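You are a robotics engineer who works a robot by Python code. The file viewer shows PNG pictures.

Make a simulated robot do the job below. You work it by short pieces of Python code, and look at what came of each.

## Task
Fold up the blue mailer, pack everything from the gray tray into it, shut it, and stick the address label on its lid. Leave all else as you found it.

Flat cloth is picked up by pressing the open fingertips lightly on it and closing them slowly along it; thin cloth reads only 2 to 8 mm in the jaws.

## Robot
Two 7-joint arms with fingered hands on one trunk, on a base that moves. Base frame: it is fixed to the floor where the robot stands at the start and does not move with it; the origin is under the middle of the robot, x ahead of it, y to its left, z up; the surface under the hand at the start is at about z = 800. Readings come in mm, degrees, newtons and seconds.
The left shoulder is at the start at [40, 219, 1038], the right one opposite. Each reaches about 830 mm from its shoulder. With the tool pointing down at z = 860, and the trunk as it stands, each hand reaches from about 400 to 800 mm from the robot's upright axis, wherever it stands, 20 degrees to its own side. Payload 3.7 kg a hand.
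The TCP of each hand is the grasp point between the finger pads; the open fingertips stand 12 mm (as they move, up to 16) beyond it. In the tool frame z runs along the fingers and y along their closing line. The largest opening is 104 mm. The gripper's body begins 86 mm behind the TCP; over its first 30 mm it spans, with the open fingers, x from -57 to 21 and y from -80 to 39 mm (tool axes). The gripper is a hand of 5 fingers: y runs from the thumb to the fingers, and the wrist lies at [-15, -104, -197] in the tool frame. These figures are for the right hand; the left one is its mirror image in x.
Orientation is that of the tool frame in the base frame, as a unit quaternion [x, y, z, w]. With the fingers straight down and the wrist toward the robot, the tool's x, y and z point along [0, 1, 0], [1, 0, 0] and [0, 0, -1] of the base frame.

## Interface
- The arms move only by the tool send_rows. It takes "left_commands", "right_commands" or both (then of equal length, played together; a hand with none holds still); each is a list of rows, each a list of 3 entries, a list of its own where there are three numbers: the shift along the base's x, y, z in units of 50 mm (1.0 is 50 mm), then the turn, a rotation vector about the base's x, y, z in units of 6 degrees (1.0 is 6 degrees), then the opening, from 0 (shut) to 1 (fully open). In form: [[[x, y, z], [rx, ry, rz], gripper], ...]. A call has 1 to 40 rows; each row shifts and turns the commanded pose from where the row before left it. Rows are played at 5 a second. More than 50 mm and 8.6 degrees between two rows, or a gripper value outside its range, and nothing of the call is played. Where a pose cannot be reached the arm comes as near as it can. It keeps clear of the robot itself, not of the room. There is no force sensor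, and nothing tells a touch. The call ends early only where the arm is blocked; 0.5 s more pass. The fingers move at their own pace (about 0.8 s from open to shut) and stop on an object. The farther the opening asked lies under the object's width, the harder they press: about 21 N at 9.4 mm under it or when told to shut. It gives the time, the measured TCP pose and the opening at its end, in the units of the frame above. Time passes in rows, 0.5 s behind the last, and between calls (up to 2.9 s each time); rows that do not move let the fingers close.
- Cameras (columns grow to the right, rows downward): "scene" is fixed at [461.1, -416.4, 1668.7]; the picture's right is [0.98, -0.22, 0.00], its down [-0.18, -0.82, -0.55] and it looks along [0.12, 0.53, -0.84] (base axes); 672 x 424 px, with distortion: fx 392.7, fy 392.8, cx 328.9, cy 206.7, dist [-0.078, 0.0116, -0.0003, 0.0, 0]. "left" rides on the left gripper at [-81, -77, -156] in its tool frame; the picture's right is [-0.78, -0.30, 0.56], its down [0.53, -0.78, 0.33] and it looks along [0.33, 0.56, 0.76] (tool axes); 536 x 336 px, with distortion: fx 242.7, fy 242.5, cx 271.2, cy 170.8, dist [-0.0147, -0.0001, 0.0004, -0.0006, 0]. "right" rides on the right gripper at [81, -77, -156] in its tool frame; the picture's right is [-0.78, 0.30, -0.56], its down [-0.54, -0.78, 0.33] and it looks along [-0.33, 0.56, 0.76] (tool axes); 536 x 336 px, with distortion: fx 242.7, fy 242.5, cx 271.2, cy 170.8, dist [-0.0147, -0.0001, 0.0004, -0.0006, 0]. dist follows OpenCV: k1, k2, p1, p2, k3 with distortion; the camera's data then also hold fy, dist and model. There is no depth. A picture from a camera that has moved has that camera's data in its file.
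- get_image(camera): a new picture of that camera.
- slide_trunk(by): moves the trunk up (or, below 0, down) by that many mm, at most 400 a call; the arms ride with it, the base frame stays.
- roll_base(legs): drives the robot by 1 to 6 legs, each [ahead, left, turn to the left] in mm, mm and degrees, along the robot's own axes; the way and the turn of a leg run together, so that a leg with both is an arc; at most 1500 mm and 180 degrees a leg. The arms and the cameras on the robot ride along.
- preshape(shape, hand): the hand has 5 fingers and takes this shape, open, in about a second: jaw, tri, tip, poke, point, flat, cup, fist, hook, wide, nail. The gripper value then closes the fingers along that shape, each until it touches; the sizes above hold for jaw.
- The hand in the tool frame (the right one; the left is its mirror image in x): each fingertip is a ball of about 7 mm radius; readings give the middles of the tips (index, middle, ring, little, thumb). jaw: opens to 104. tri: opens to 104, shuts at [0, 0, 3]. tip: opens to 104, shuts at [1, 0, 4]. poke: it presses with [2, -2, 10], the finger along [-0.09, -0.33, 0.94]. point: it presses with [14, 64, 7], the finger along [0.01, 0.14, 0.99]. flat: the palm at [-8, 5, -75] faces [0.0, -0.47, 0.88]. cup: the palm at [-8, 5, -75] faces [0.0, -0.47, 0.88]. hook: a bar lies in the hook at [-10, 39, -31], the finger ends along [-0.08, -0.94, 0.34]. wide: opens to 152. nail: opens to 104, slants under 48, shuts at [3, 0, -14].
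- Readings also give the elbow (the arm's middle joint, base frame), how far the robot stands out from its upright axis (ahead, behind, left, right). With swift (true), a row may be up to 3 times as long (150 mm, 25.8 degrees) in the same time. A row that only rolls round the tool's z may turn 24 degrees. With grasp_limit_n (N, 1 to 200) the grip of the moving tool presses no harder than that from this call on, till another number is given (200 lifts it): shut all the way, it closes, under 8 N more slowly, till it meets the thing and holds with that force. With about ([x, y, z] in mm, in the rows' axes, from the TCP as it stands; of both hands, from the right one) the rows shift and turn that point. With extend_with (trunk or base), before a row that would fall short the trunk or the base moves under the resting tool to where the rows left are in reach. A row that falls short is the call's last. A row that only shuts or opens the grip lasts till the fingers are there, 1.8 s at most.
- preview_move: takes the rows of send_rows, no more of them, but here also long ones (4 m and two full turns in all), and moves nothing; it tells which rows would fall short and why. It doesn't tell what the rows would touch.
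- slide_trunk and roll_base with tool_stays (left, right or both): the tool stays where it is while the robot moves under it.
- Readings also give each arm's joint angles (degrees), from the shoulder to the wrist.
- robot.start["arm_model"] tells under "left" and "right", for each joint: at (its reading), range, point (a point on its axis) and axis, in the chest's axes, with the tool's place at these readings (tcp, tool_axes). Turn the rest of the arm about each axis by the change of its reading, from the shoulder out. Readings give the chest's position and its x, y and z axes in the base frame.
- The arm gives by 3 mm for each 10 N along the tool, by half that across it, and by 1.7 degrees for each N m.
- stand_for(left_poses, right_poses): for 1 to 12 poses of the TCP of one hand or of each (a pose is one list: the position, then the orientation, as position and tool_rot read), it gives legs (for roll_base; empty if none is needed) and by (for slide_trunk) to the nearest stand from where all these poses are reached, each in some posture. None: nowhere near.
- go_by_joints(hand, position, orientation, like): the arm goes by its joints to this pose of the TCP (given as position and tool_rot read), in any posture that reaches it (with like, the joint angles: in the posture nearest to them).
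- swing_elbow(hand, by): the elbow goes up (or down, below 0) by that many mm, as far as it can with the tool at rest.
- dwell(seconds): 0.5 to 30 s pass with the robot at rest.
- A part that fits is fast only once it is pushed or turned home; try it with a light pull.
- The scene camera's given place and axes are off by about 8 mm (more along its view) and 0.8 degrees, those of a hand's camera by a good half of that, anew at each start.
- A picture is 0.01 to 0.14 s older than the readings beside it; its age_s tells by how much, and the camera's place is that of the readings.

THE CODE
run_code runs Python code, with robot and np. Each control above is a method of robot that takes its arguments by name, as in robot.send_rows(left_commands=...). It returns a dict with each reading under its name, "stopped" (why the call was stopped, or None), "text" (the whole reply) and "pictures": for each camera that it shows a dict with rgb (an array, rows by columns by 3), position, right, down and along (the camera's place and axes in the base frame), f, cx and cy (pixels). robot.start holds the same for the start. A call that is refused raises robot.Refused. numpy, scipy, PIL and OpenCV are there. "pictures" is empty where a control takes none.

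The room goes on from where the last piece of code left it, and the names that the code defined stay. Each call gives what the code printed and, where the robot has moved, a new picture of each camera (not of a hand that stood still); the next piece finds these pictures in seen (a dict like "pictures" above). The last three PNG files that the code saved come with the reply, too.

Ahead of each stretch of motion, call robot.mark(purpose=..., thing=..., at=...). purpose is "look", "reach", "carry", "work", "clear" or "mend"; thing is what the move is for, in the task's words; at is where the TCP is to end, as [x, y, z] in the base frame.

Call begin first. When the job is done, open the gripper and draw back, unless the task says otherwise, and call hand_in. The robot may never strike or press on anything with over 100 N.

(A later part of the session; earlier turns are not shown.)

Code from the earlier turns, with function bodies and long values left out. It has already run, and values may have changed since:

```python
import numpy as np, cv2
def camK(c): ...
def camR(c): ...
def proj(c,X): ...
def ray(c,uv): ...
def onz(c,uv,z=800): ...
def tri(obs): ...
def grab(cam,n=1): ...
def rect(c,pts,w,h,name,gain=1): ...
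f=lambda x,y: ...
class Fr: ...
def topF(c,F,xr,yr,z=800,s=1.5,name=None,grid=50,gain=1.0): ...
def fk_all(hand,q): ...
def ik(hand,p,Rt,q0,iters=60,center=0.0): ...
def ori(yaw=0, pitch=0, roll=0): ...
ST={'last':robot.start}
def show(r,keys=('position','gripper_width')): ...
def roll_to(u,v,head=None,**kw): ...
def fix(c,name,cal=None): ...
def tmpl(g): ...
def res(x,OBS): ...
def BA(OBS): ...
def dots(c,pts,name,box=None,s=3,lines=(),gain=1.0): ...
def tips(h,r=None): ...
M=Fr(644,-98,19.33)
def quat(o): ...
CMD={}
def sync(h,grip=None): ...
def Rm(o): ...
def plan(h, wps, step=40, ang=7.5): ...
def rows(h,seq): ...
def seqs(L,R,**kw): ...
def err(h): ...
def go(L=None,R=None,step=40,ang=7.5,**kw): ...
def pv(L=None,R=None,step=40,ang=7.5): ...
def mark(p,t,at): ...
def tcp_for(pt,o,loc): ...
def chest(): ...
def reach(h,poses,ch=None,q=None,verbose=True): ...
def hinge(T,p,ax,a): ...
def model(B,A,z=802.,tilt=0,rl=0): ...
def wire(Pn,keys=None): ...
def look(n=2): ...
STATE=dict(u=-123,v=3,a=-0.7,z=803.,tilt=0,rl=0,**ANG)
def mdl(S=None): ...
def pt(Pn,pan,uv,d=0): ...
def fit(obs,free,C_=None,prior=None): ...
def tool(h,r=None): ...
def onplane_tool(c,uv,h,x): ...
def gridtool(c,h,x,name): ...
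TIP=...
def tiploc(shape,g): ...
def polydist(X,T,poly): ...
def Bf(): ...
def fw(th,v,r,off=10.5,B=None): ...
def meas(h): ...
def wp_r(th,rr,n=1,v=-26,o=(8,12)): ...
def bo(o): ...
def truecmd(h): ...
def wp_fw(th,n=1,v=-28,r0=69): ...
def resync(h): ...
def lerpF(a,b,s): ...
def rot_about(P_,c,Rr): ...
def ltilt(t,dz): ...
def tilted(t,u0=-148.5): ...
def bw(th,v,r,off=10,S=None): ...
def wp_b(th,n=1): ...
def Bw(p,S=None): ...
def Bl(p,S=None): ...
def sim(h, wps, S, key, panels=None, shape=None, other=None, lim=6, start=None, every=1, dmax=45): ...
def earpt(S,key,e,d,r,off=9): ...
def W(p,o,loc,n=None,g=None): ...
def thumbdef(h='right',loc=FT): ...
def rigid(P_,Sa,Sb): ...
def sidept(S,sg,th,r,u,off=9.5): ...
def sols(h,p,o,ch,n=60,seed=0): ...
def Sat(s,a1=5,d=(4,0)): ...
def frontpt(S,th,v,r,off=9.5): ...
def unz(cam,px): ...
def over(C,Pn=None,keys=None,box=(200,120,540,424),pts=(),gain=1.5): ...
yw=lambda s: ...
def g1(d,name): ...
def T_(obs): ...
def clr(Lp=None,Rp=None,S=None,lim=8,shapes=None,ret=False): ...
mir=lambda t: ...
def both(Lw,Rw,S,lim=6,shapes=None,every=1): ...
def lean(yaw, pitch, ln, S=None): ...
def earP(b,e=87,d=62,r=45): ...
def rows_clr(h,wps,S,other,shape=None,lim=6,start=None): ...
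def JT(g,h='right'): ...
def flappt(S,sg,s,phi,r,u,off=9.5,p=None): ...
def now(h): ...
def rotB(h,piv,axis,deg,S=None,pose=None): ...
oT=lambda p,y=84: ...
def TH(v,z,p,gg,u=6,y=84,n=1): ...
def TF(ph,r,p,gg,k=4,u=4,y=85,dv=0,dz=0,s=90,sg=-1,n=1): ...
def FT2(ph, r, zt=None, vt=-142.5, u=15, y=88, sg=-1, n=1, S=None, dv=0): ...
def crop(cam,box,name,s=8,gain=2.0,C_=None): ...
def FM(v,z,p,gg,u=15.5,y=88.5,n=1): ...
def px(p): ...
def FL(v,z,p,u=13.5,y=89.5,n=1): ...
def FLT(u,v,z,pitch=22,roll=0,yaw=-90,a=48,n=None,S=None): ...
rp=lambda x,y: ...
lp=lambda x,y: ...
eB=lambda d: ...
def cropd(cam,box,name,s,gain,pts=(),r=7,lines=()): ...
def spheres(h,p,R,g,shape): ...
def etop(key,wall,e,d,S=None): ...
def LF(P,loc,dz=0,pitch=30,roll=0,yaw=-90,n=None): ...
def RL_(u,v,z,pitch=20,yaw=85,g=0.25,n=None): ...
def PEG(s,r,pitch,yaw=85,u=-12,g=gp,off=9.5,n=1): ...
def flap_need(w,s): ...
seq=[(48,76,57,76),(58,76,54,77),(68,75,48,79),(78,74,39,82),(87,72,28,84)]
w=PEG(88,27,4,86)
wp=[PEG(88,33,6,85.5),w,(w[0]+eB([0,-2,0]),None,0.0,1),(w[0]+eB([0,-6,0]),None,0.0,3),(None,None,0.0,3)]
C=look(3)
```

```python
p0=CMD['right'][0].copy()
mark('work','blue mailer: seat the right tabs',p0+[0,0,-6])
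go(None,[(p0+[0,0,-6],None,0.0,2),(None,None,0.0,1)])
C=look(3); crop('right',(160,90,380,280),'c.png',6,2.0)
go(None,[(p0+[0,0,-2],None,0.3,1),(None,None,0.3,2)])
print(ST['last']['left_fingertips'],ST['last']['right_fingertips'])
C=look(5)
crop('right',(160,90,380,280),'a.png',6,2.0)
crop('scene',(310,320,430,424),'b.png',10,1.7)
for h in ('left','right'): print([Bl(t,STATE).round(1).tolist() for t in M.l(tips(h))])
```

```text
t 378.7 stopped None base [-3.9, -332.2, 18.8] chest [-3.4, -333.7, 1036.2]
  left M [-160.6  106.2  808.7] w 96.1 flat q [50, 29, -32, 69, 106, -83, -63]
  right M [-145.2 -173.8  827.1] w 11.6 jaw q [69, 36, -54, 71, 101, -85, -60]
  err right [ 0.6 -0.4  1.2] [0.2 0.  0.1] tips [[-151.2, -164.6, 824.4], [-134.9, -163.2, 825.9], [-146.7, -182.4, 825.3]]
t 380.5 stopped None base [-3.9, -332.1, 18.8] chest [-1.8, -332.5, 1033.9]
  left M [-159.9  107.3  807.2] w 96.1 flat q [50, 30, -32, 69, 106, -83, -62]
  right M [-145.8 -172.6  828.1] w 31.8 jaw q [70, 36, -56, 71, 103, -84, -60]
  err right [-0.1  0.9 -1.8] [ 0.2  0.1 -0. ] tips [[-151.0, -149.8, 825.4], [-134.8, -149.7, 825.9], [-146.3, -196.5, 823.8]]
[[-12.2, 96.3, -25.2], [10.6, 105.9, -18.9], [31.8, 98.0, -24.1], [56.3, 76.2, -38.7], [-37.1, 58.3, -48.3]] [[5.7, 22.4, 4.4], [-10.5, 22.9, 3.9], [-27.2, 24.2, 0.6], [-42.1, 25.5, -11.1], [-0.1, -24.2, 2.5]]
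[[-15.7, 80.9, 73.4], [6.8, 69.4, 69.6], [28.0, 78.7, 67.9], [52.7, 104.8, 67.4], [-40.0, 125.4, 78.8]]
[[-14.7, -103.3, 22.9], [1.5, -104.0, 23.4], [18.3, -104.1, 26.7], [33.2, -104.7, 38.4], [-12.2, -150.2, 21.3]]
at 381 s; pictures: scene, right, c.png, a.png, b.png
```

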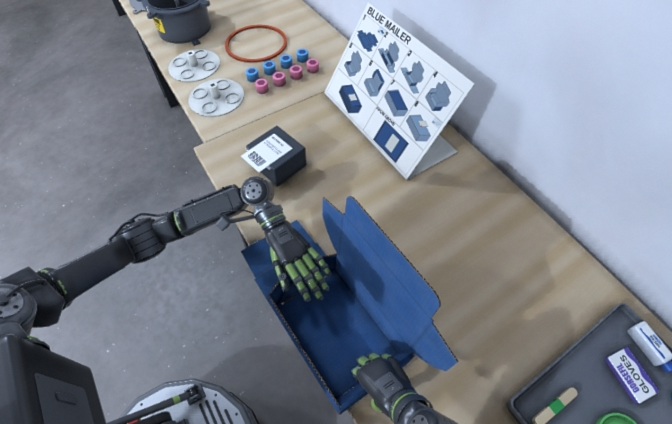

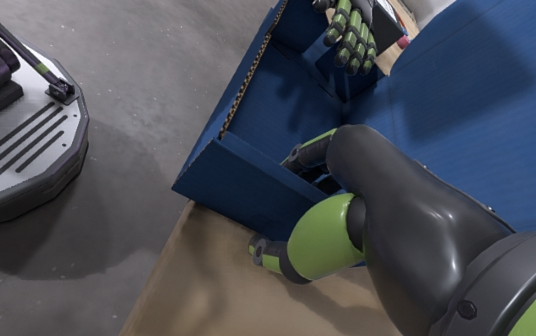

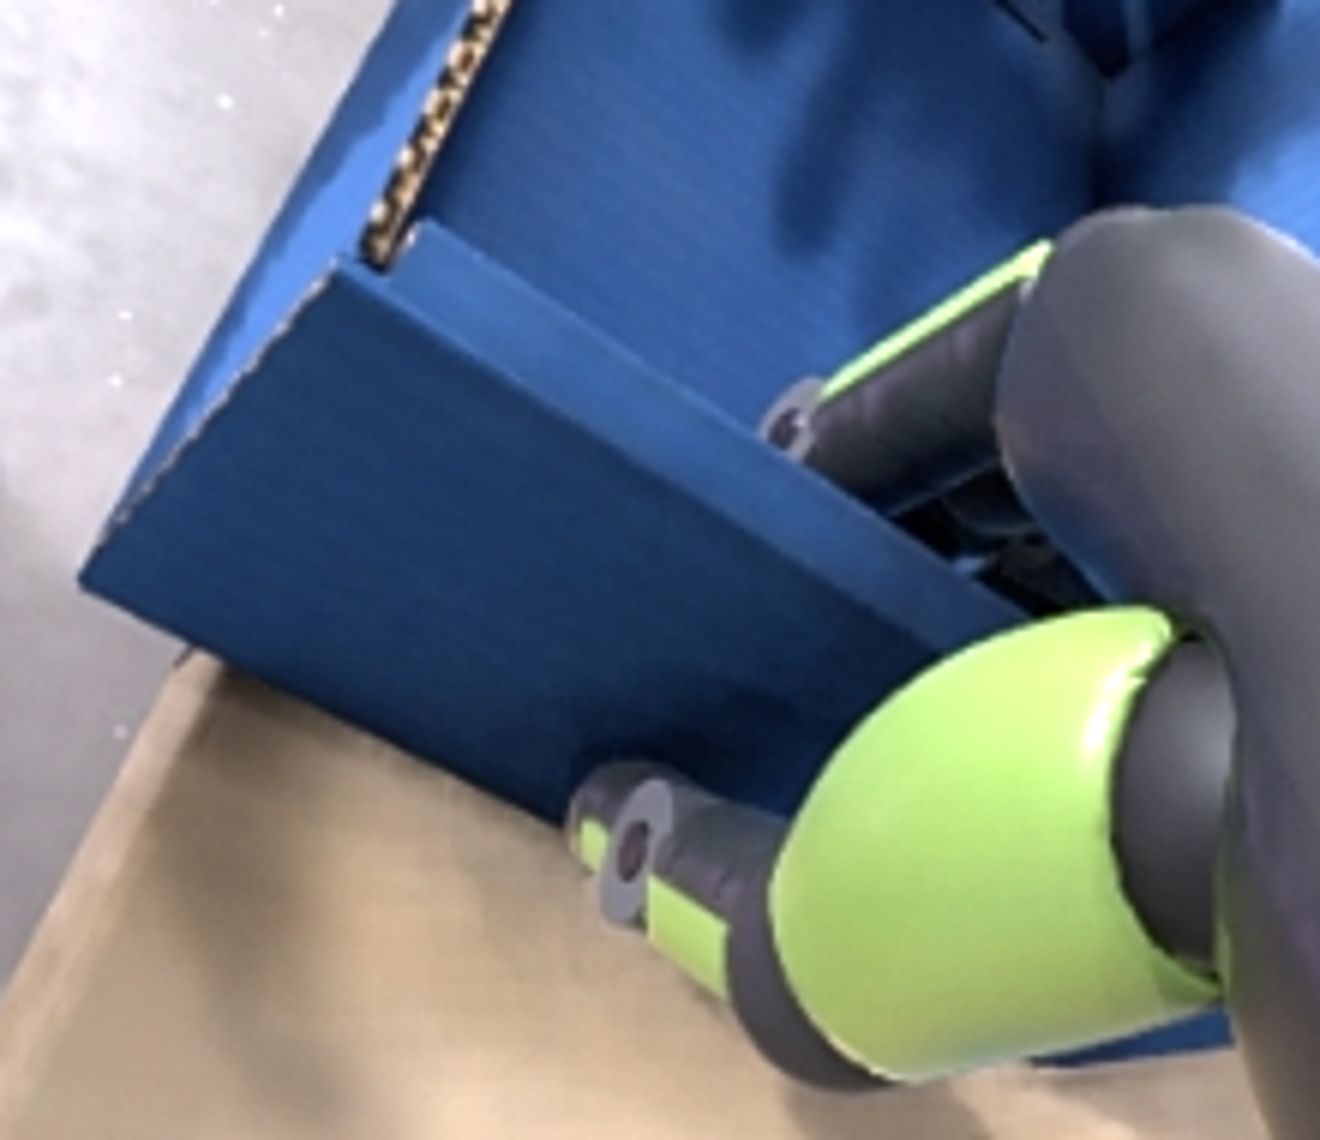

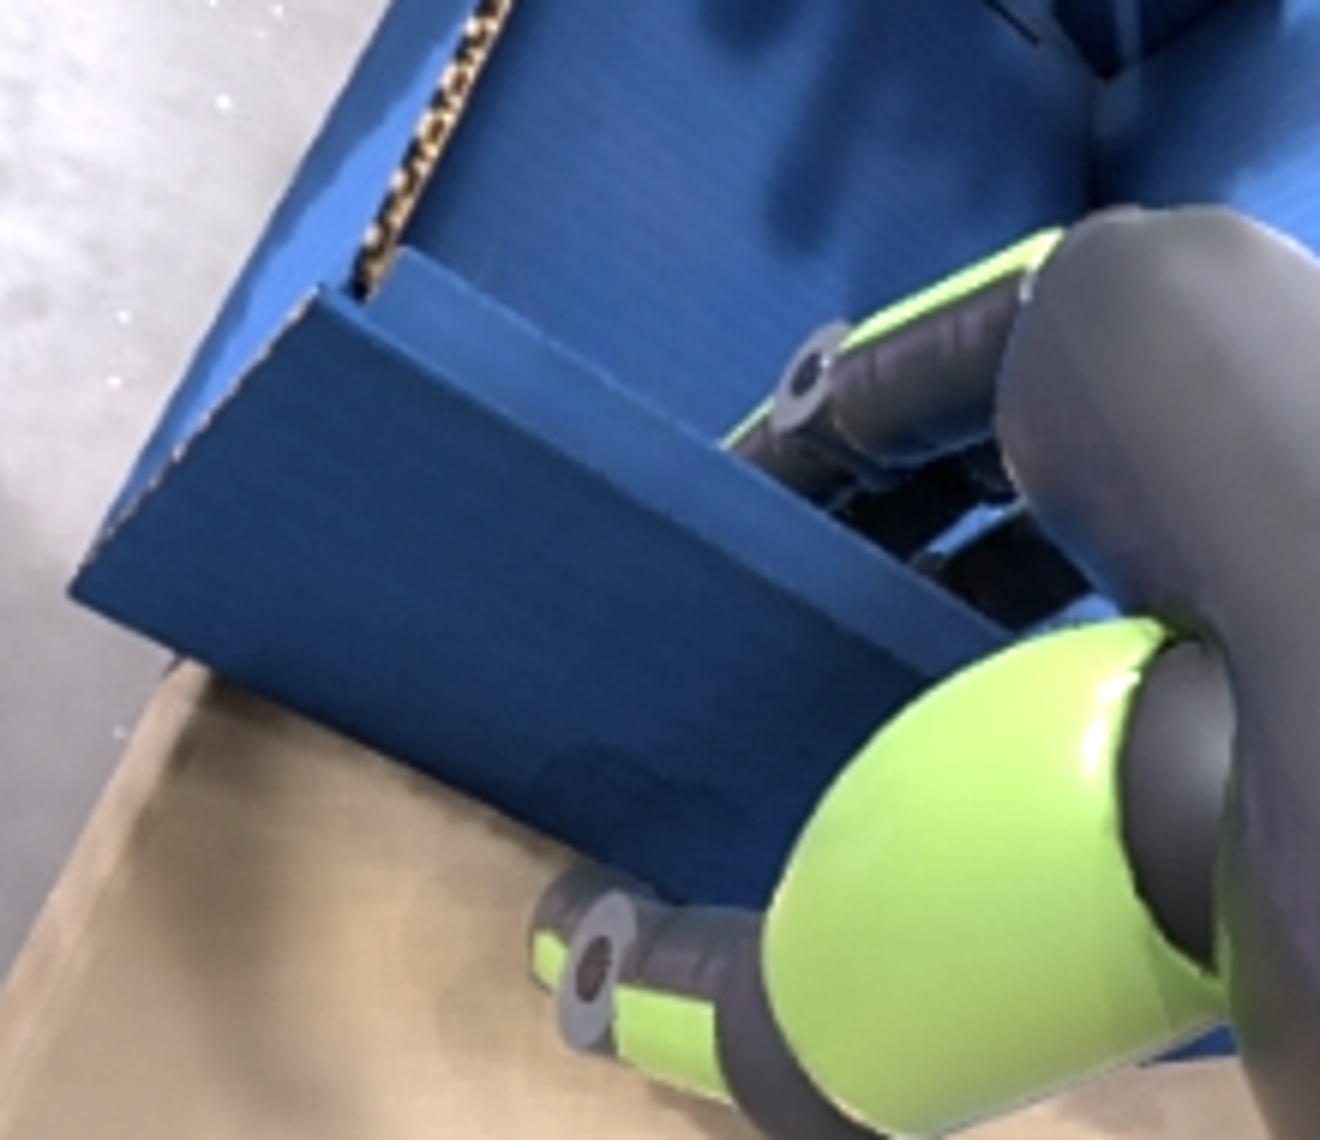

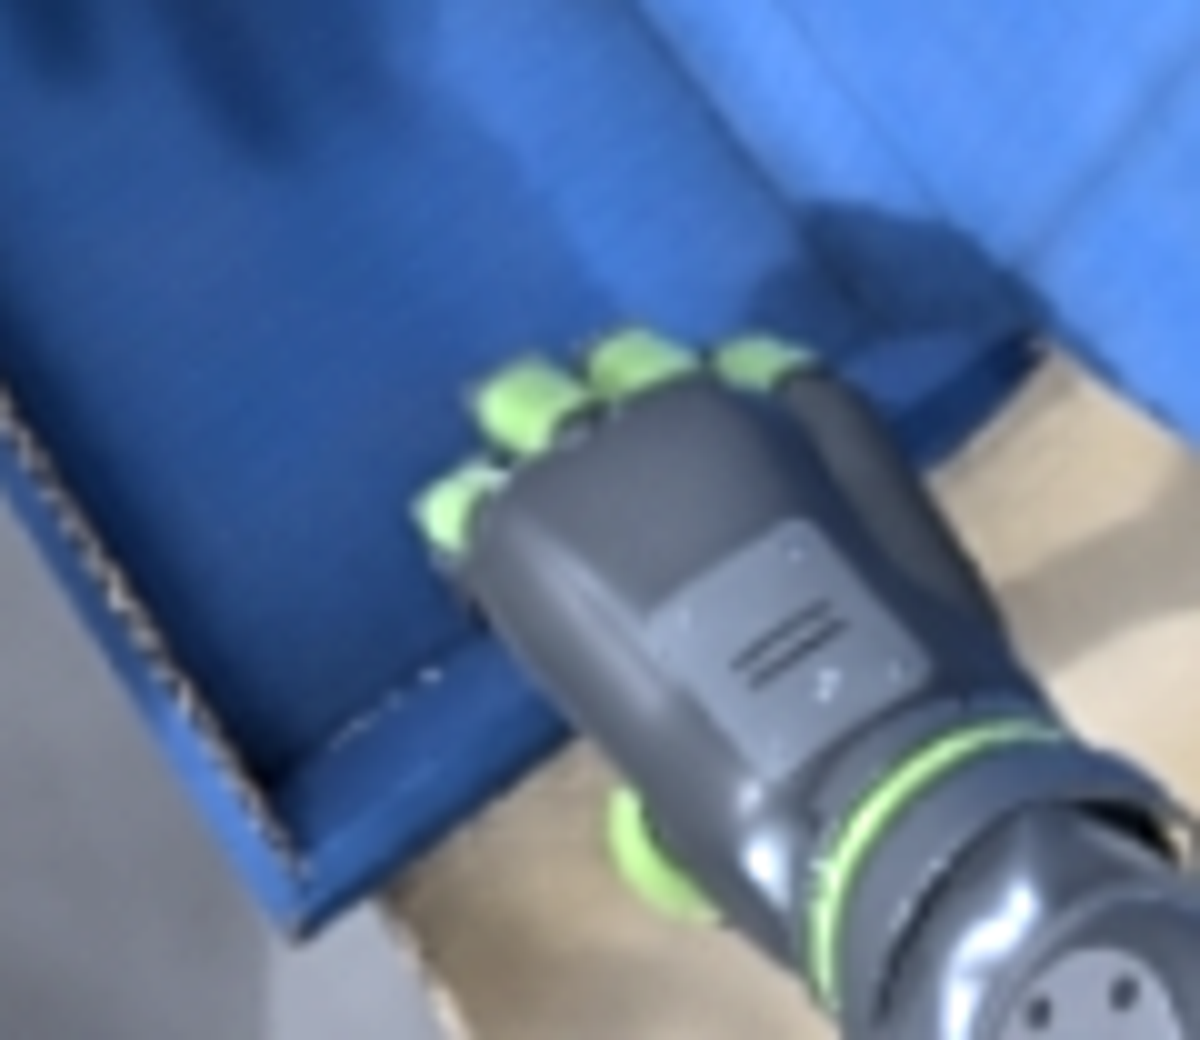

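```python
STATE.update(f=91,b=89,sR=90,iR=180,pR=60)
def PIN(u,v,z,ln,g,pitch=3,yaw=88,n=1): return (Bw([u,v,z],STATE),lean(yaw,pitch,ln),g,n)
for ln in (0,18,25):
    for z in (32,24,18):
        w=PIN(-4,-127.3,z,ln,0.1); print(ln,z,end=' '); clr(None,w[:3],STATE,4)
reach('right',[PIN(-4,-127.3,z,20,0.1)[:2] for z in (32,12)])
```

```text
0 32 LR 139 middle/middleP | r:eFR thumb1 | r:sR thumb-2 | r:iR index1,middle0,ring0,little1
0 24 LR 139 middle/middleP | r:eFR thumb1 | r:sR thumb-2 | r:iR index1,middle0,ring0,little1
0 18 LR 140 middle/middleP | r:eFR thumb1 | r:sR thumb-2 | r:iR index1,middle0,ring0,little1
18 32 LR 139 middle/middleP | r:eFR thumb1 | r:sR thumb-2 | r:iR index1,middle0,ring0,little1
18 24 LR 139 middle/middleP | r:eFR thumb1 | r:sR thumb-2 | r:iR index1,middle0,ring0,little1
18 18 LR 140 middle/middleP | r:eFR thumb1 | r:sR thumb-2 | r:iR index1,middle0,ring0,little1
25 32 LR 140 middle/middleP | r:eFR thumb1 | r:eBR thumb4 | r:sR thumb-2 | r:iR index1,middle0,ring0,little1
25 24 LR 140 middle/middleP | r:eFR thumb1 | r:eBR thumb4 | r:sR thumb-2 | r:iR index1,middle0,ring0,little1
25 18 LR 140 middle/middleP | r:eFR thumb1 | r:eBR thumb4 | r:sR thumb-2 | r:iR index1,middle0,ring0,little1,palm1
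right [-139, -173, 835]  [63, 44, -52, 89, 94, -70, -64] ok 0 0 elb [-430, -437, 938] wr [-189, -291, 1018]
right [-139, -173, 815]  [61, 43, -52, 88, 93, -69, -65] ok 0 0 elb [-434, -436, 927] wr [-189, -291, 998]
at 381 s; pictures: none, as the robot has not moved
```

```python
pk=[[2.6,0.3,3.4],[-9,-4,-47],[-25,-7,-55],[-36,-8,-62],[5,-35,-40]]
TIP['poke']={0:pk,1:pk}
PK=np.array([-2.6,0.3,3.4])
Rp=PIN(8,-127.3,30,0,0.08)
def POKE(u,v,z,yaw,pitch,roll=0,n=None): return W(Bw([u,v,z],STATE),ori(STATE['a']+yaw,pitch,roll),PK,n,1.0)
for yaw,pitch,roll in ((0,20,0),(-20,20,0),(-40,20,0),(-30,25,-8),(-60,25,0),(-30,30,0)):
    w=POKE(-52,-126,90,yaw,pitch,roll); print(yaw,pitch,roll,(w[1]@[0.09,-0.33,0.94]).round(2),end=' '); clr(w[:3],Rp[:3],STATE,6,{'left':'poke'})
    reach('left',[w[:2]])
```

```text
0 20 0 [ 0.01  0.09 -1.  ] LR 11 middleP/palm | l:iR index2 | r:eBR middle5,ring5,little6,thumb-0 | r:sR thumbP4,thumb-3 | r:iR index-0,middle-1,ring-1,little-0,thumb6
left [-189, -172, 896]  [64, -18, -63, 85, -3, -106, 66] ok 0 0 elb [-377, 96, 912] wr [-355, -164, 1045]
-20 20 0 [ 0.04  0.08 -1.  ] LR 6 middleP/palm | l:iR index2 | r:eBR middle5,ring5,little6,thumb-0 | r:sR thumbP4,thumb-3 | r:iR index-0,middle-1,ring-1,little-0,thumb6
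left [-188, -171, 896]  [64, -7, -63, 95, 10, -93, 56] ok 0 0 elb [-362, 150, 907] wr [-341, -108, 1045]
-40 20 0 [ 0.06  0.06 -1.  ] LR 5 middleP/palm | l:iR index2 | r:eBR middle5,ring5,little6,thumb-0 | r:sR thumbP4,thumb-3 | r:iR index-0,middle-1,ring-1,little-0,thumb6
left [-187, -171, 896]  [65, 1, -61, 98, 27, -76, 41] ok 0 0 elb [-355, 197, 910] wr [-309, -59, 1045]
-30 25 -8 [ 0.06 -0.09 -0.99] LR 7 middleP/palm | l:iR index2 | r:eBR middle5,ring5,little6,thumb-0 | r:sR thumbP4,thumb-3 | r:iR index-0,middle-1,ring-1,little-0,thumb6
left [-187, -171, 895]  [57, -1, -57, 102, 13, -79, 50] ok 0 0 elb [-377, 185, 870] wr [-330, -59, 1026]
-60 25 0 [ 0.13 -0.03 -0.99] LR 4 ringP/palm | l:iR index2 | r:eBR middle5,ring5,little6,thumb-0 | r:sR thumbP4,thumb-3 | r:iR index-0,middle-1,ring-1,little-0,thumb6
left [-186, -171, 895]  [62, 7, -57, 96, 45, -59, 16] ok 0 0 elb [-362, 231, 897] wr [-269, -13, 1030]
-30 30 0 [ 0.2  -0.   -0.98] LR 14 middleP/palm | l:iR index2 | r:eBR middle5,ring5,little6,thumb-0 | r:sR thumbP4,thumb-3 | r:iR index-0,middle-1,ring-1,little-0,thumb6
left [-188, -171, 895]  [53, -4, -58, 103, 2, -80, 44] ok 0 0 elb [-390, 171, 853] wr [-349, -71, 1014]
at 381 s; pictures: none, as the robot has not moved
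```

```python
pL=CMD['left'][0].copy()
Rp=PIN(13,-127.3,30,0,0.0)
mark('work','blue mailer: hold the right flap shut',Rp[0])
go([(pL+eB([-1.8,0,0]),None,1.0,2)],[(Rp[0]+eB([0,2,0]),Rp[1],0.3,2),(Rp[0],Rp[1],0.0,1),(None,None,0.0,2)],grasp_limit_n=12)
mark('work','blue mailer: fold the left ears in',pL+eB([-1.8,-24,1.5]))
go([(pL+eB([-1.8,-24,1.5]),None,1.0,4),(None,None,None,1)],None)
print(ST['last']['left_fingertips'],ST['last']['right_fingertips'])
C=look(3)
STATE.update(eFL=98,eBL=100,sL=6,f=90.5,b=89.5)
over(C)
for h in ('left','right'): print([Bl(t,STATE).round(1).tolist() for t in M.l(tips(h))])
```

```text
t 382.1 stopped None base [-3.9, -332.1, 18.8] chest [-2.0, -332.4, 1033.9]
  left M [-161.5  107.   809.3] w 96.1 flat q [50, 30, -32, 70, 107, -83, -62]
  right M [-122.6 -172.3  832.2] w 20.8 jaw q [73, 31, -56, 61, 102, -87, -65]
  err left [ 3.  -0.5  5.6] [-0.4 -0.3 -0. ] tips [[-162.4, 34.1, 878.2], [-139.4, 23.7, 874.6], [-186.7, 77.4, 881.7]]
  err right [-0.3  0.1 -0.3] [ 0.1 -0.1  0.1] tips [[-129.6, -152.4, 829.5], [-112.3, -149.9, 829.7], [-122.3, -186.3, 827.9]]
t 383.6 stopped None base [-3.8, -332.2, 18.8] chest [-1.0, -332.5, 1033.6]
  left M [-161.2   84.   810.3] w 96.1 flat q [50, 28, -33, 71, 105, -81, -60]
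  right M [-122.2 -174.8  830.8] w 16.8 jaw q [73, 32, -56, 61, 102, -87, -65]
  err left [2.2 0.4 5.1] [-0.4 -0.1  0. ] tips [[-161.7, 11.2, 879.3], [-138.7, 0.8, 875.6], [-185.9, 54.2, 883.8]]
[[-12.2, 96.3, -25.2], [10.6, 105.9, -18.9], [31.8, 98.0, -24.1], [55.3, 74.3, -36.1], [-34.8, 58.4, -47.8]] [[6.0, 14.1, 3.4], [-11.2, 16.4, 2.1], [-29.0, 19.0, 0.2], [-43.0, 16.6, -12.3], [0.1, -7.2, 1.1]]
[[-17.9, 58.0, 76.8], [4.6, 46.5, 73.1], [25.8, 55.9, 71.3], [49.0, 82.5, 67.7], [-40.1, 102.1, 81.3]]
[[7.4, -115.2, 25.6], [24.7, -113.6, 27.1], [42.6, -111.8, 29.1], [56.5, -115.4, 41.5], [12.5, -136.8, 26.8]]
at 384 s; pictures: scene, right, left, a.png, b.png, c.png
```

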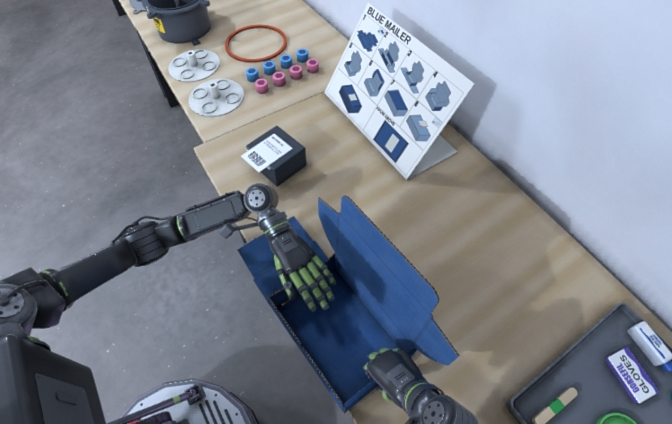

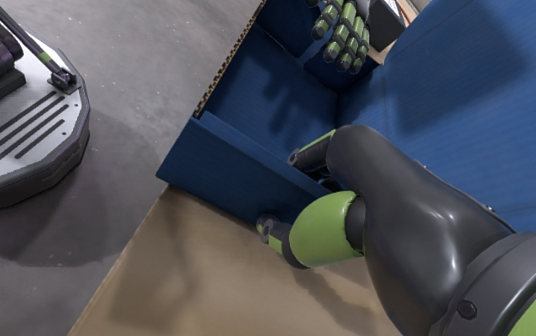

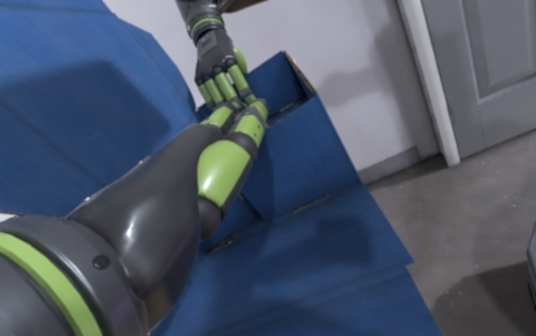

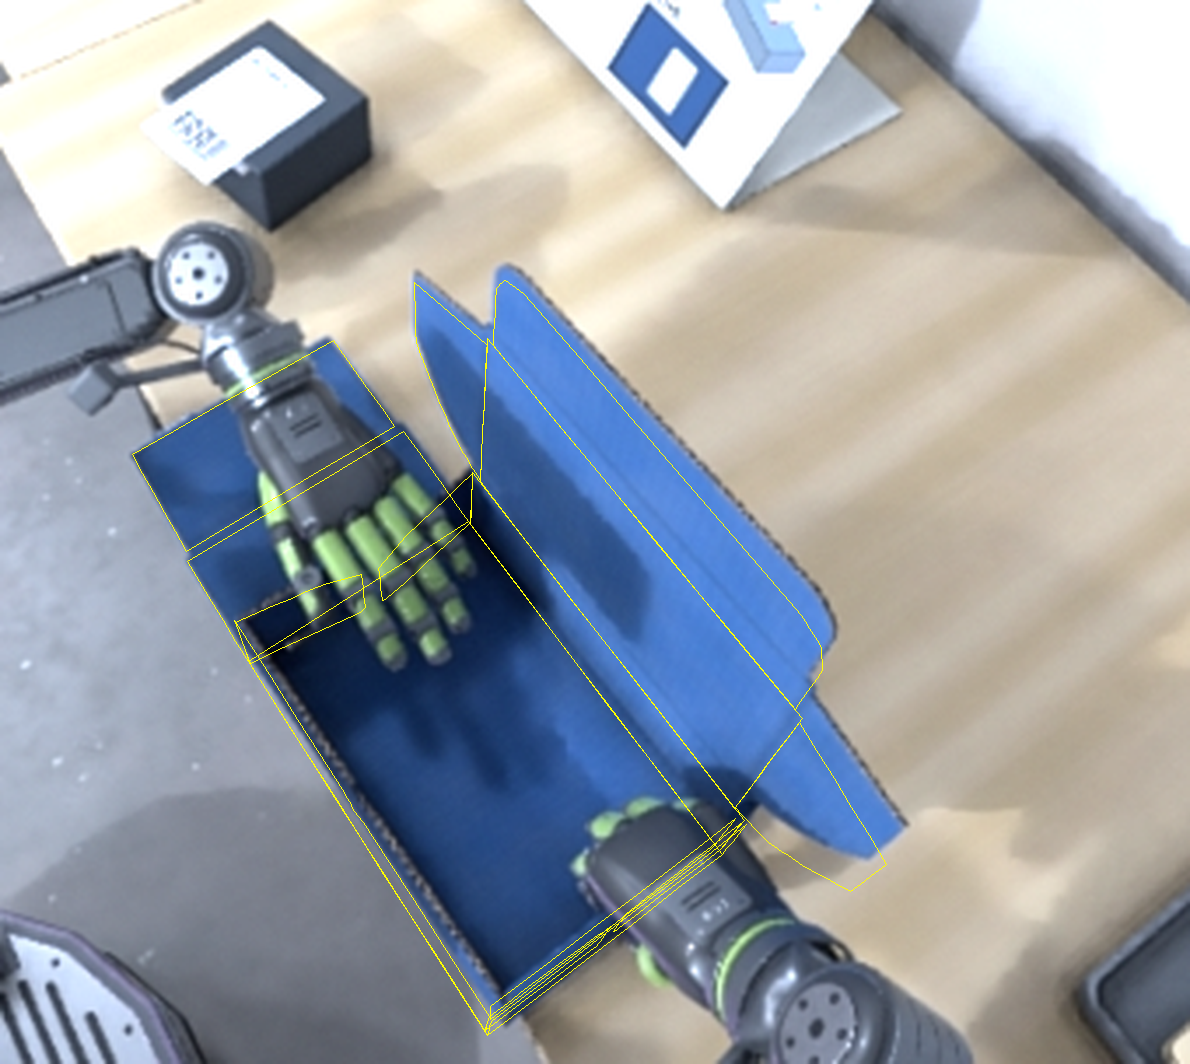

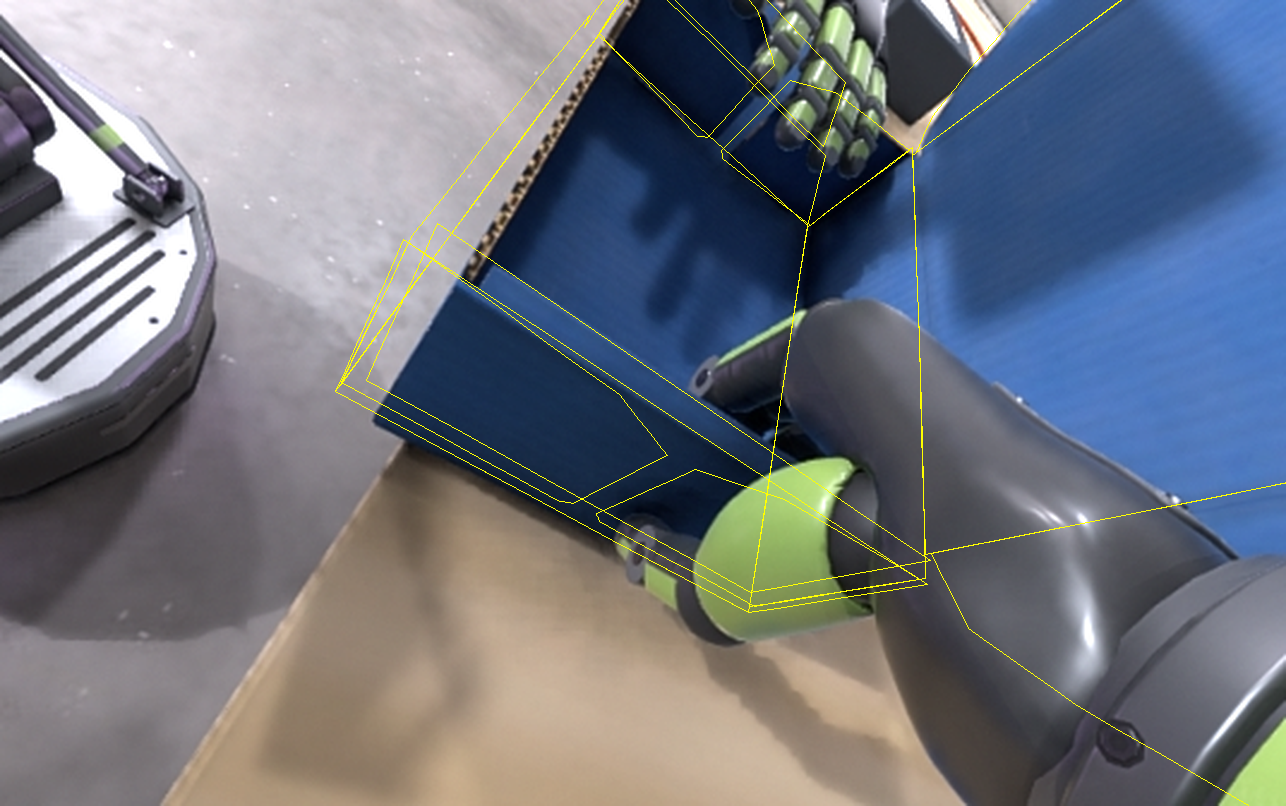

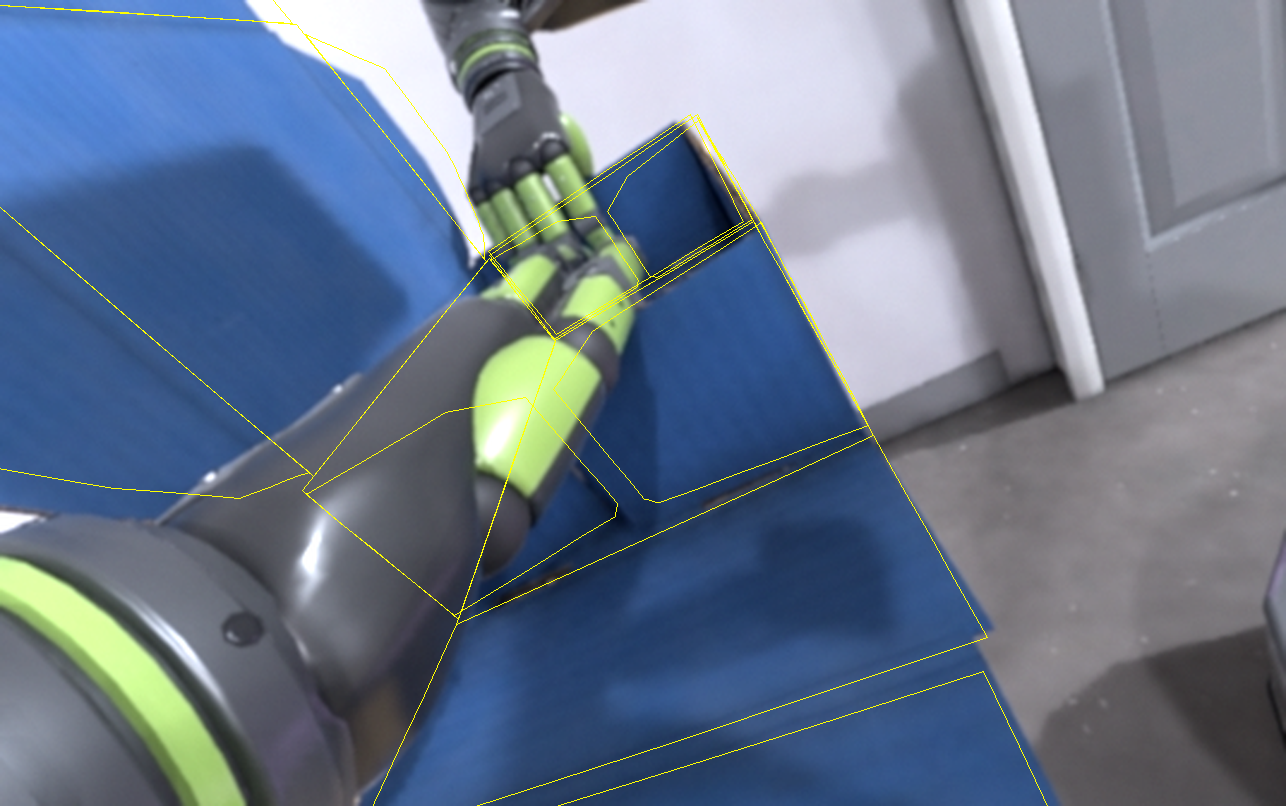

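```python
obs=[('right','base',(-85.5,-131.5),(374,420)),('right','sR',(-85.5,-210),(459,281)),('right','f',(-163,-129),(470,277)),('right','f',((-163,-129),(-163,129)),(632,5)),('right','b',(163,129),(917,149)),
('left','sL',(-85.5,210),(993,629)),('left','f',(-163,129),(759,232)),('left','f',(-163,-129),(688,128)),('left','dR',(300,-189.6),(360,80)),('left','eFL',(-88,206),(655,526)),('left','base',(-85.5,131.5),(872,440)),
('scene','dL',(300,189.6),(415,270)),('scene','dR',(300,-189.6),(909,824)),('scene','dR',(236,-189.6),(871,859)),('scene','f',(-163,129),(243,622)),('scene','f',(-163,-129),(501,1005)),('scene','iL',(-80,292.7),(132,453)),('scene','iL',(80,292.7),(327,336)),('scene','lid',(330,121),(489,325)),('scene','lid',(330,-121),(817,682))]
fit(obs,['u','v','a','z','rl','f','b','sR','sL','iL','eFL','dR','lid'])
for h in ('left','right'): print([Bl(t,STATE).round(1).tolist() for t in M.l(tips(h))])
print(Bl(CMD['right'][0],STATE))
over(C)
```

```text
{'u': -133.9, 'v': -44.2, 'a': 5.1, 'z': 799.7, 'rl': -0.8, 'f': 90.8, 'b': 86.6, 'sR': 89.7, 'sL': 7.3, 'iL': 19.3, 'eFL': 92.9, 'dR': 3.1, 'lid': 2.5} res [0.8 0.1 0.9 1.9 2.1 0.8 2.5 4.  1.3 1.2 1.4 1.2 1.5 1.4 0.9 3.1 1.8 0.8
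 0.3 0.5]
[[-22.8, 57.7, 76.8], [-0.8, 45.3, 73.1], [20.7, 53.8, 71.3], [45.1, 79.3, 67.7], [-43.1, 102.7, 81.3]]
[[-4.8, -116.4, 25.6], [12.5, -115.6, 27.1], [30.4, -114.5, 29.1], [44.1, -118.7, 41.5], [-0.7, -138.2, 26.8]]
[   0.1976418 -128.7399432   30.       ]
at 384 s; pictures: a.png, b.png, c.png
```

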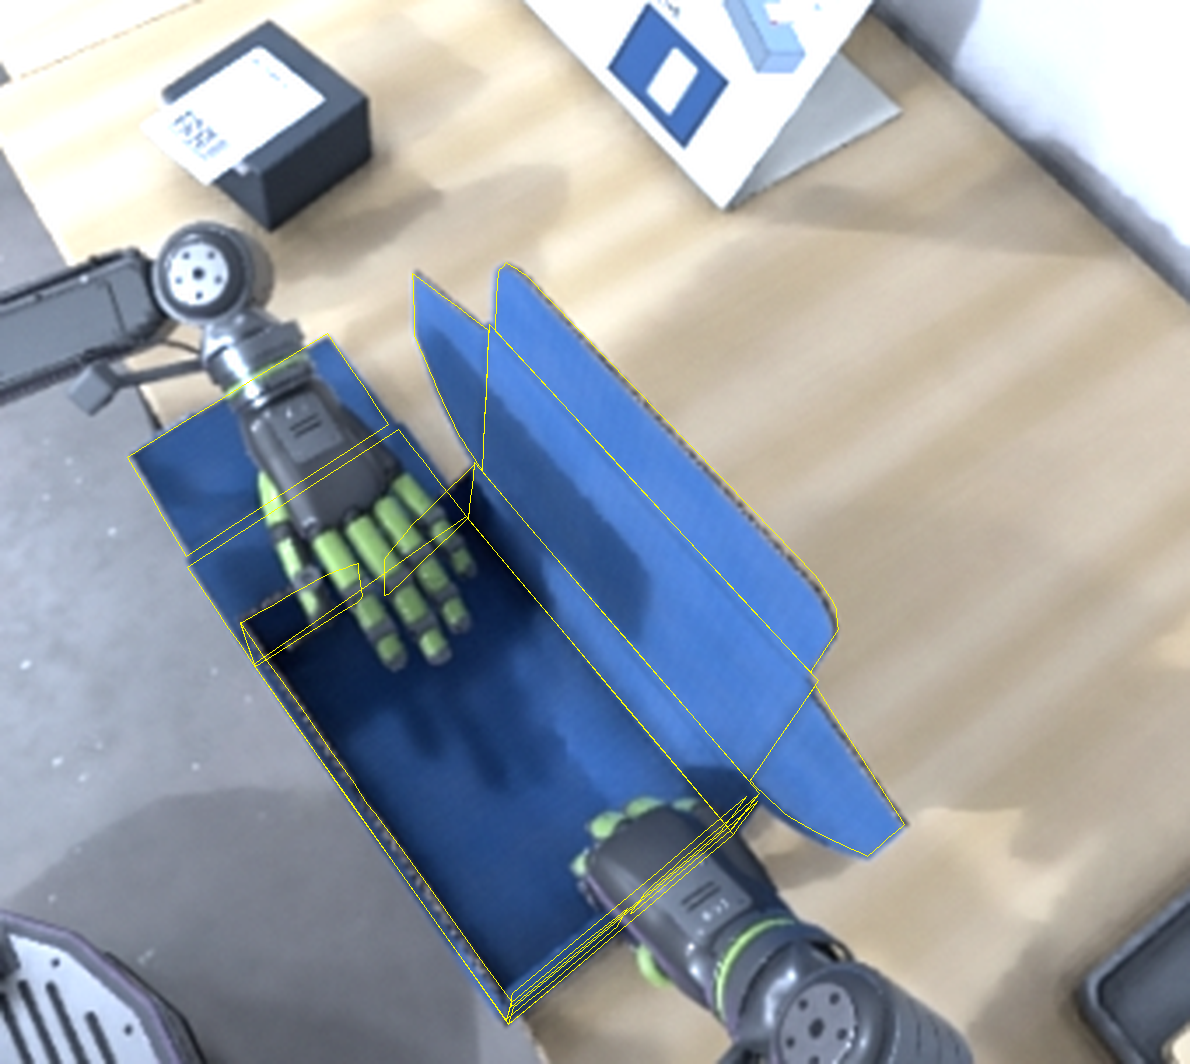

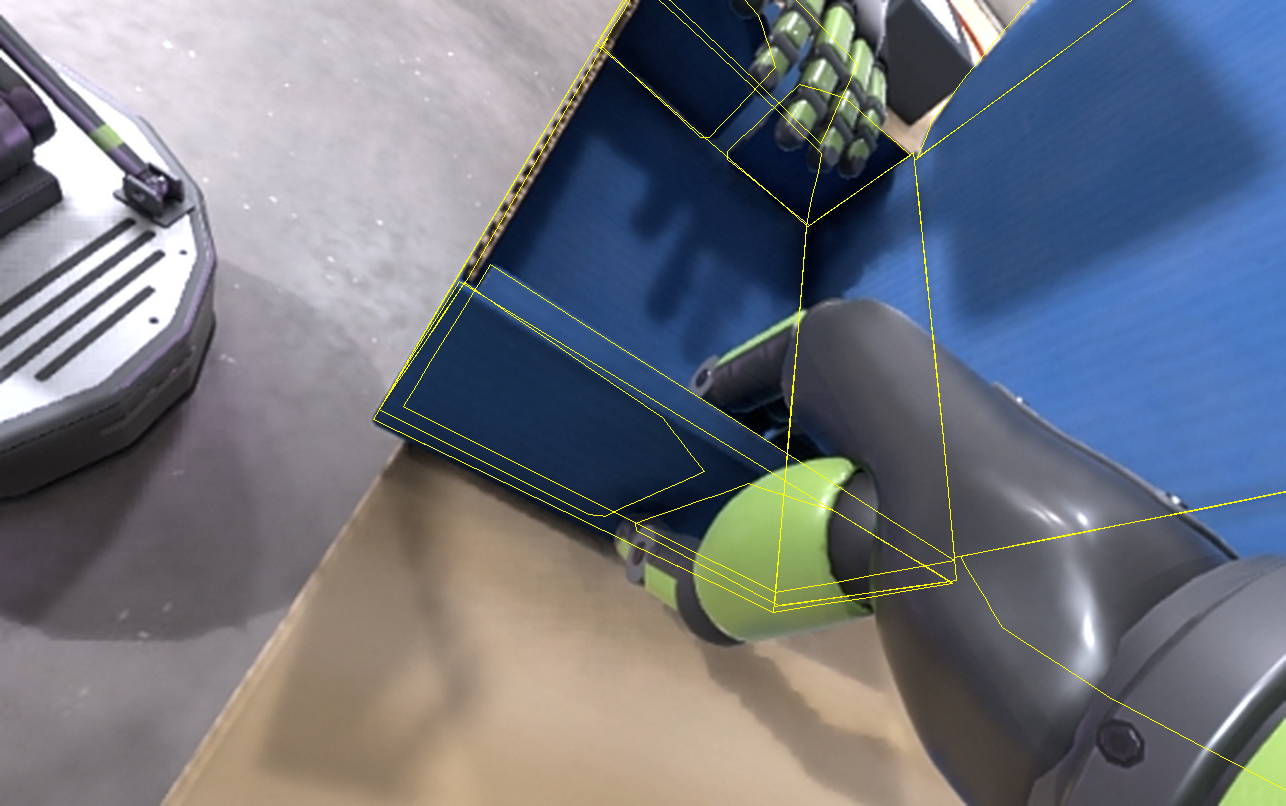

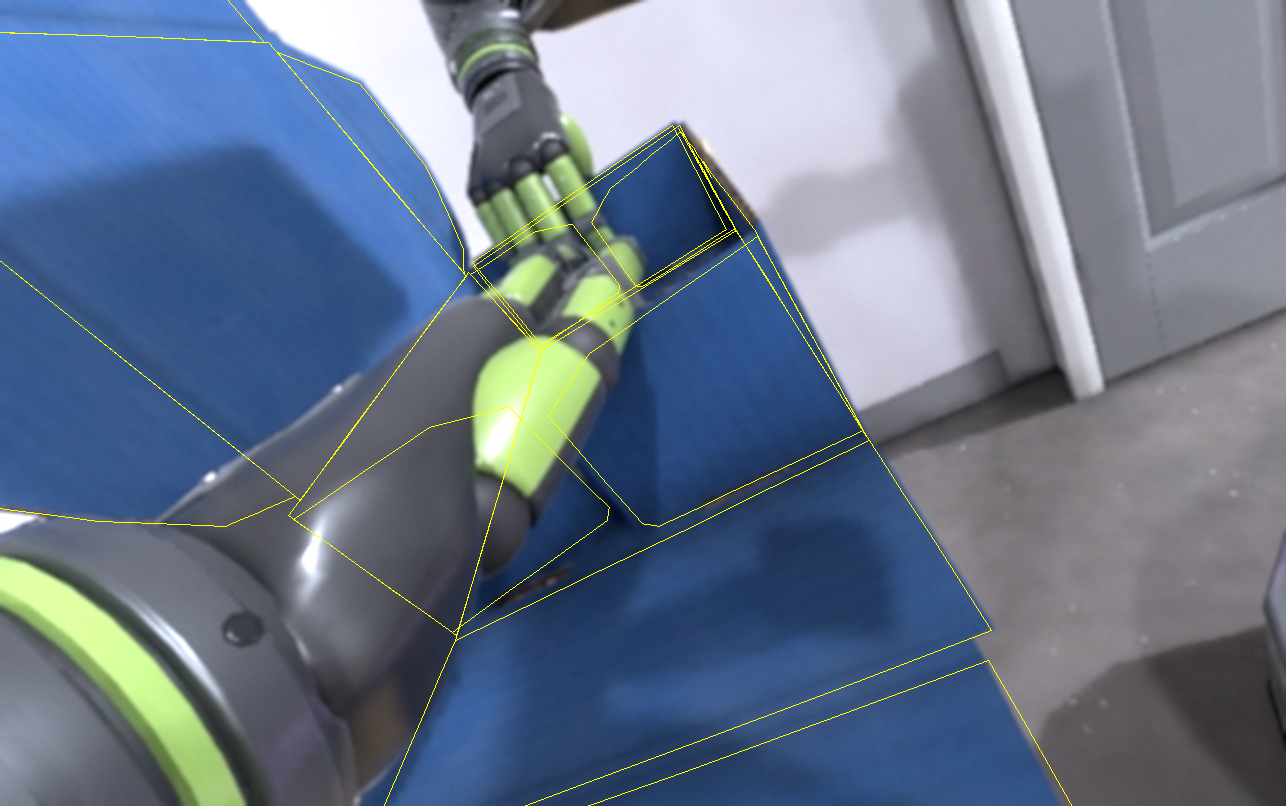

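```python
STATE.update(z=801,rl=0)
q=rotB('right',Bl(CMD['right'][0],STATE),[0,0,1],2.5)
mark('work','blue mailer: hold the right flap shut',q[0])
go([(CMD['left'][0]+eB([-1.5,0,0]),None,1.0,1)],[(q[0]+eB([0,0.7,0]),q[1],0.0,3)],grasp_limit_n=200)
print(ST['last']['right_fingertips'])
```

```text
t 384.8 stopped None base [-3.9, -332.1, 18.8] chest [-1.3, -332.5, 1033.7]
  left M [-161.9   83.4  811.1] w 96.1 flat q [50, 28, -32, 72, 105, -81, -60]
  right M [-123.6 -172.9  831.5] w 13.7 jaw q [74, 30, -57, 59, 102, -89, -68]
  err left [ 3.  -0.   5.9] [-0.4 -0.5  0.1] tips [[-162.8, 10.6, 880.0], [-139.8, 0.2, 876.5], [-186.6, 53.8, 883.4]]
  err right [-1.3 -1.2 -1. ] [ 0.  -0.1  0. ] tips [[-130.0, -160.2, 828.7], [-113.4, -158.2, 830.1], [-123.2, -178.5, 830.3]]
[[5.7, 12.9, 3.5], [-11.0, 14.0, 2.2], [-28.1, 15.3, -1.3], [-42.9, 15.8, -12.1], [-0.1, -5.6, 0.9]]
at 385 s; pictures: scene, right
```

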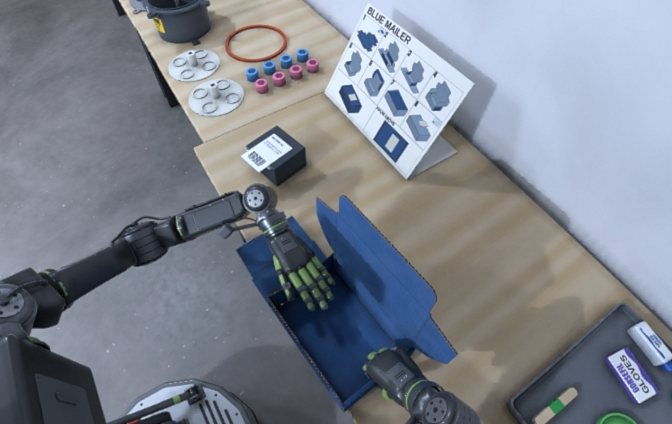

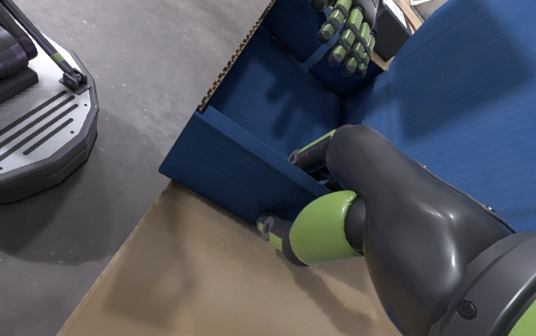

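```python
T=np.array([Bl(t,STATE) for t in M.l(tips('right'))]); vc=(T[0,1]+T[4,1])/2; print('fold centre',vc)
pL,RL,_=CMD['left']
w=POKE(-64,vc+2.2,108,-30,25,-3)
mid=(Bw([-35,90,112],STATE),ori(STATE['a']-70,25,-3),1.0)
mark('reach','blue mailer: top of the right fold',w[0])
go([(pL+eB([0,3,16]),None,1.0,2),mid+(3,)],None)
r=robot.preshape(shape='poke',hand='left'); show(r)
ft=np.array(ST['last']['left_fingertips']); print(ft); pk=(ft*[-1,1,1]).tolist(); TIP['poke']={0:pk,1:pk}; PK=ft[0]
w=POKE(-64,vc+2.2,104,-30,25,-3)
rows_clr('left',[(w[0]+eB([-10,40,8]),w[1],1.0,4),w+(2,)],STATE,None)
clr(POKE(-64,vc+2.2,84,-30,25,-3),None,STATE,6)
```

```text
fold centre -125.2865586358108
t 386.4 stopped None base [-3.9, -332.2, 18.8] chest [-1.6, -333.1, 1035.9]
  left M [-175.    40.4  913.7] w 96.1 flat q [55, 34, -36, 102, 84, -64, -16]
  right M [-121.6 -172.3  831.4] w 13.2 jaw q [74, 30, -56, 59, 102, -89, -68]
  err left [ 1.7 -1.9 -0.8] [-0.1 -0.1  0.2] tips [[-150.3, -32.5, 978.0], [-124.9, -33.1, 975.1], [-194.6, -3.6, 982.7]]
t 387.3 stopped None base [-3.9, -332.2, 18.8] chest [-1.5, -332.8, 1035.9]
  left M [-175.4   41.9  912.1] w 0.0 poke q [54, 34, -36, 102, 84, -64, -16]
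  right M [-121.6 -172.1  831.3] w 10.7 jaw q [74, 30, -56, 59, 102, -89, -68]
[[ -2.7   6.1   6. ]
 [  9.1  -2.9 -42.1]
 [ 24.7  -6.6 -51.5]
 [ 39.4  -8.9 -55.2]
 [-10.6   0.1 -38.6]]
0 
1 
2 
3 
4 
5 LR 36 middleP/palm
6 LR 24 middleP/palm
LR 14 middleP/palm | l:eFR index6 | l:sR index4 | l:iR index-4
at 387 s; pictures: scene, left
```

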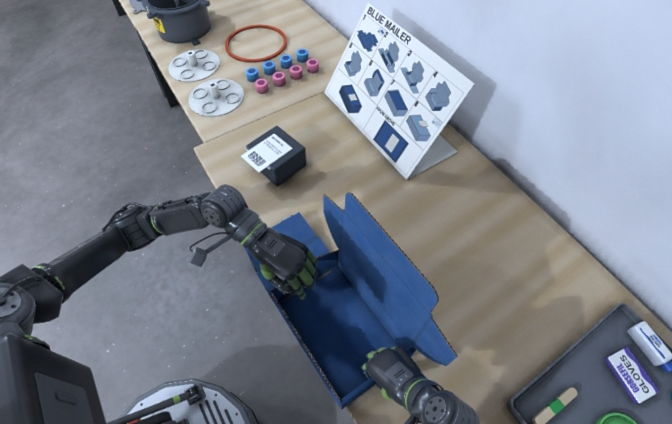

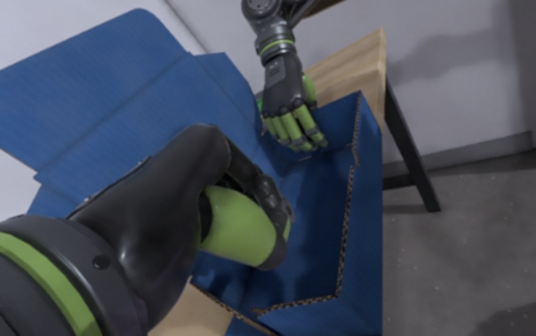

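```python
C=look(5)
STATE.update(u=-126,a=1.5,eFL=88,eBL=86,sL=7,iL=8)
over(C)
crop('left',(240,60,390,200),'b.png',8,1.9)
print(ST['last']['left_fingertips'])
```

```text
[[-2.7, 6.1, 6.0], [9.1, -2.9, -42.1], [24.7, -6.6, -51.5], [39.4, -8.9, -55.2], [-10.6, 0.1, -38.6]]
at 387 s; pictures: a.png, c.png, b.png
```

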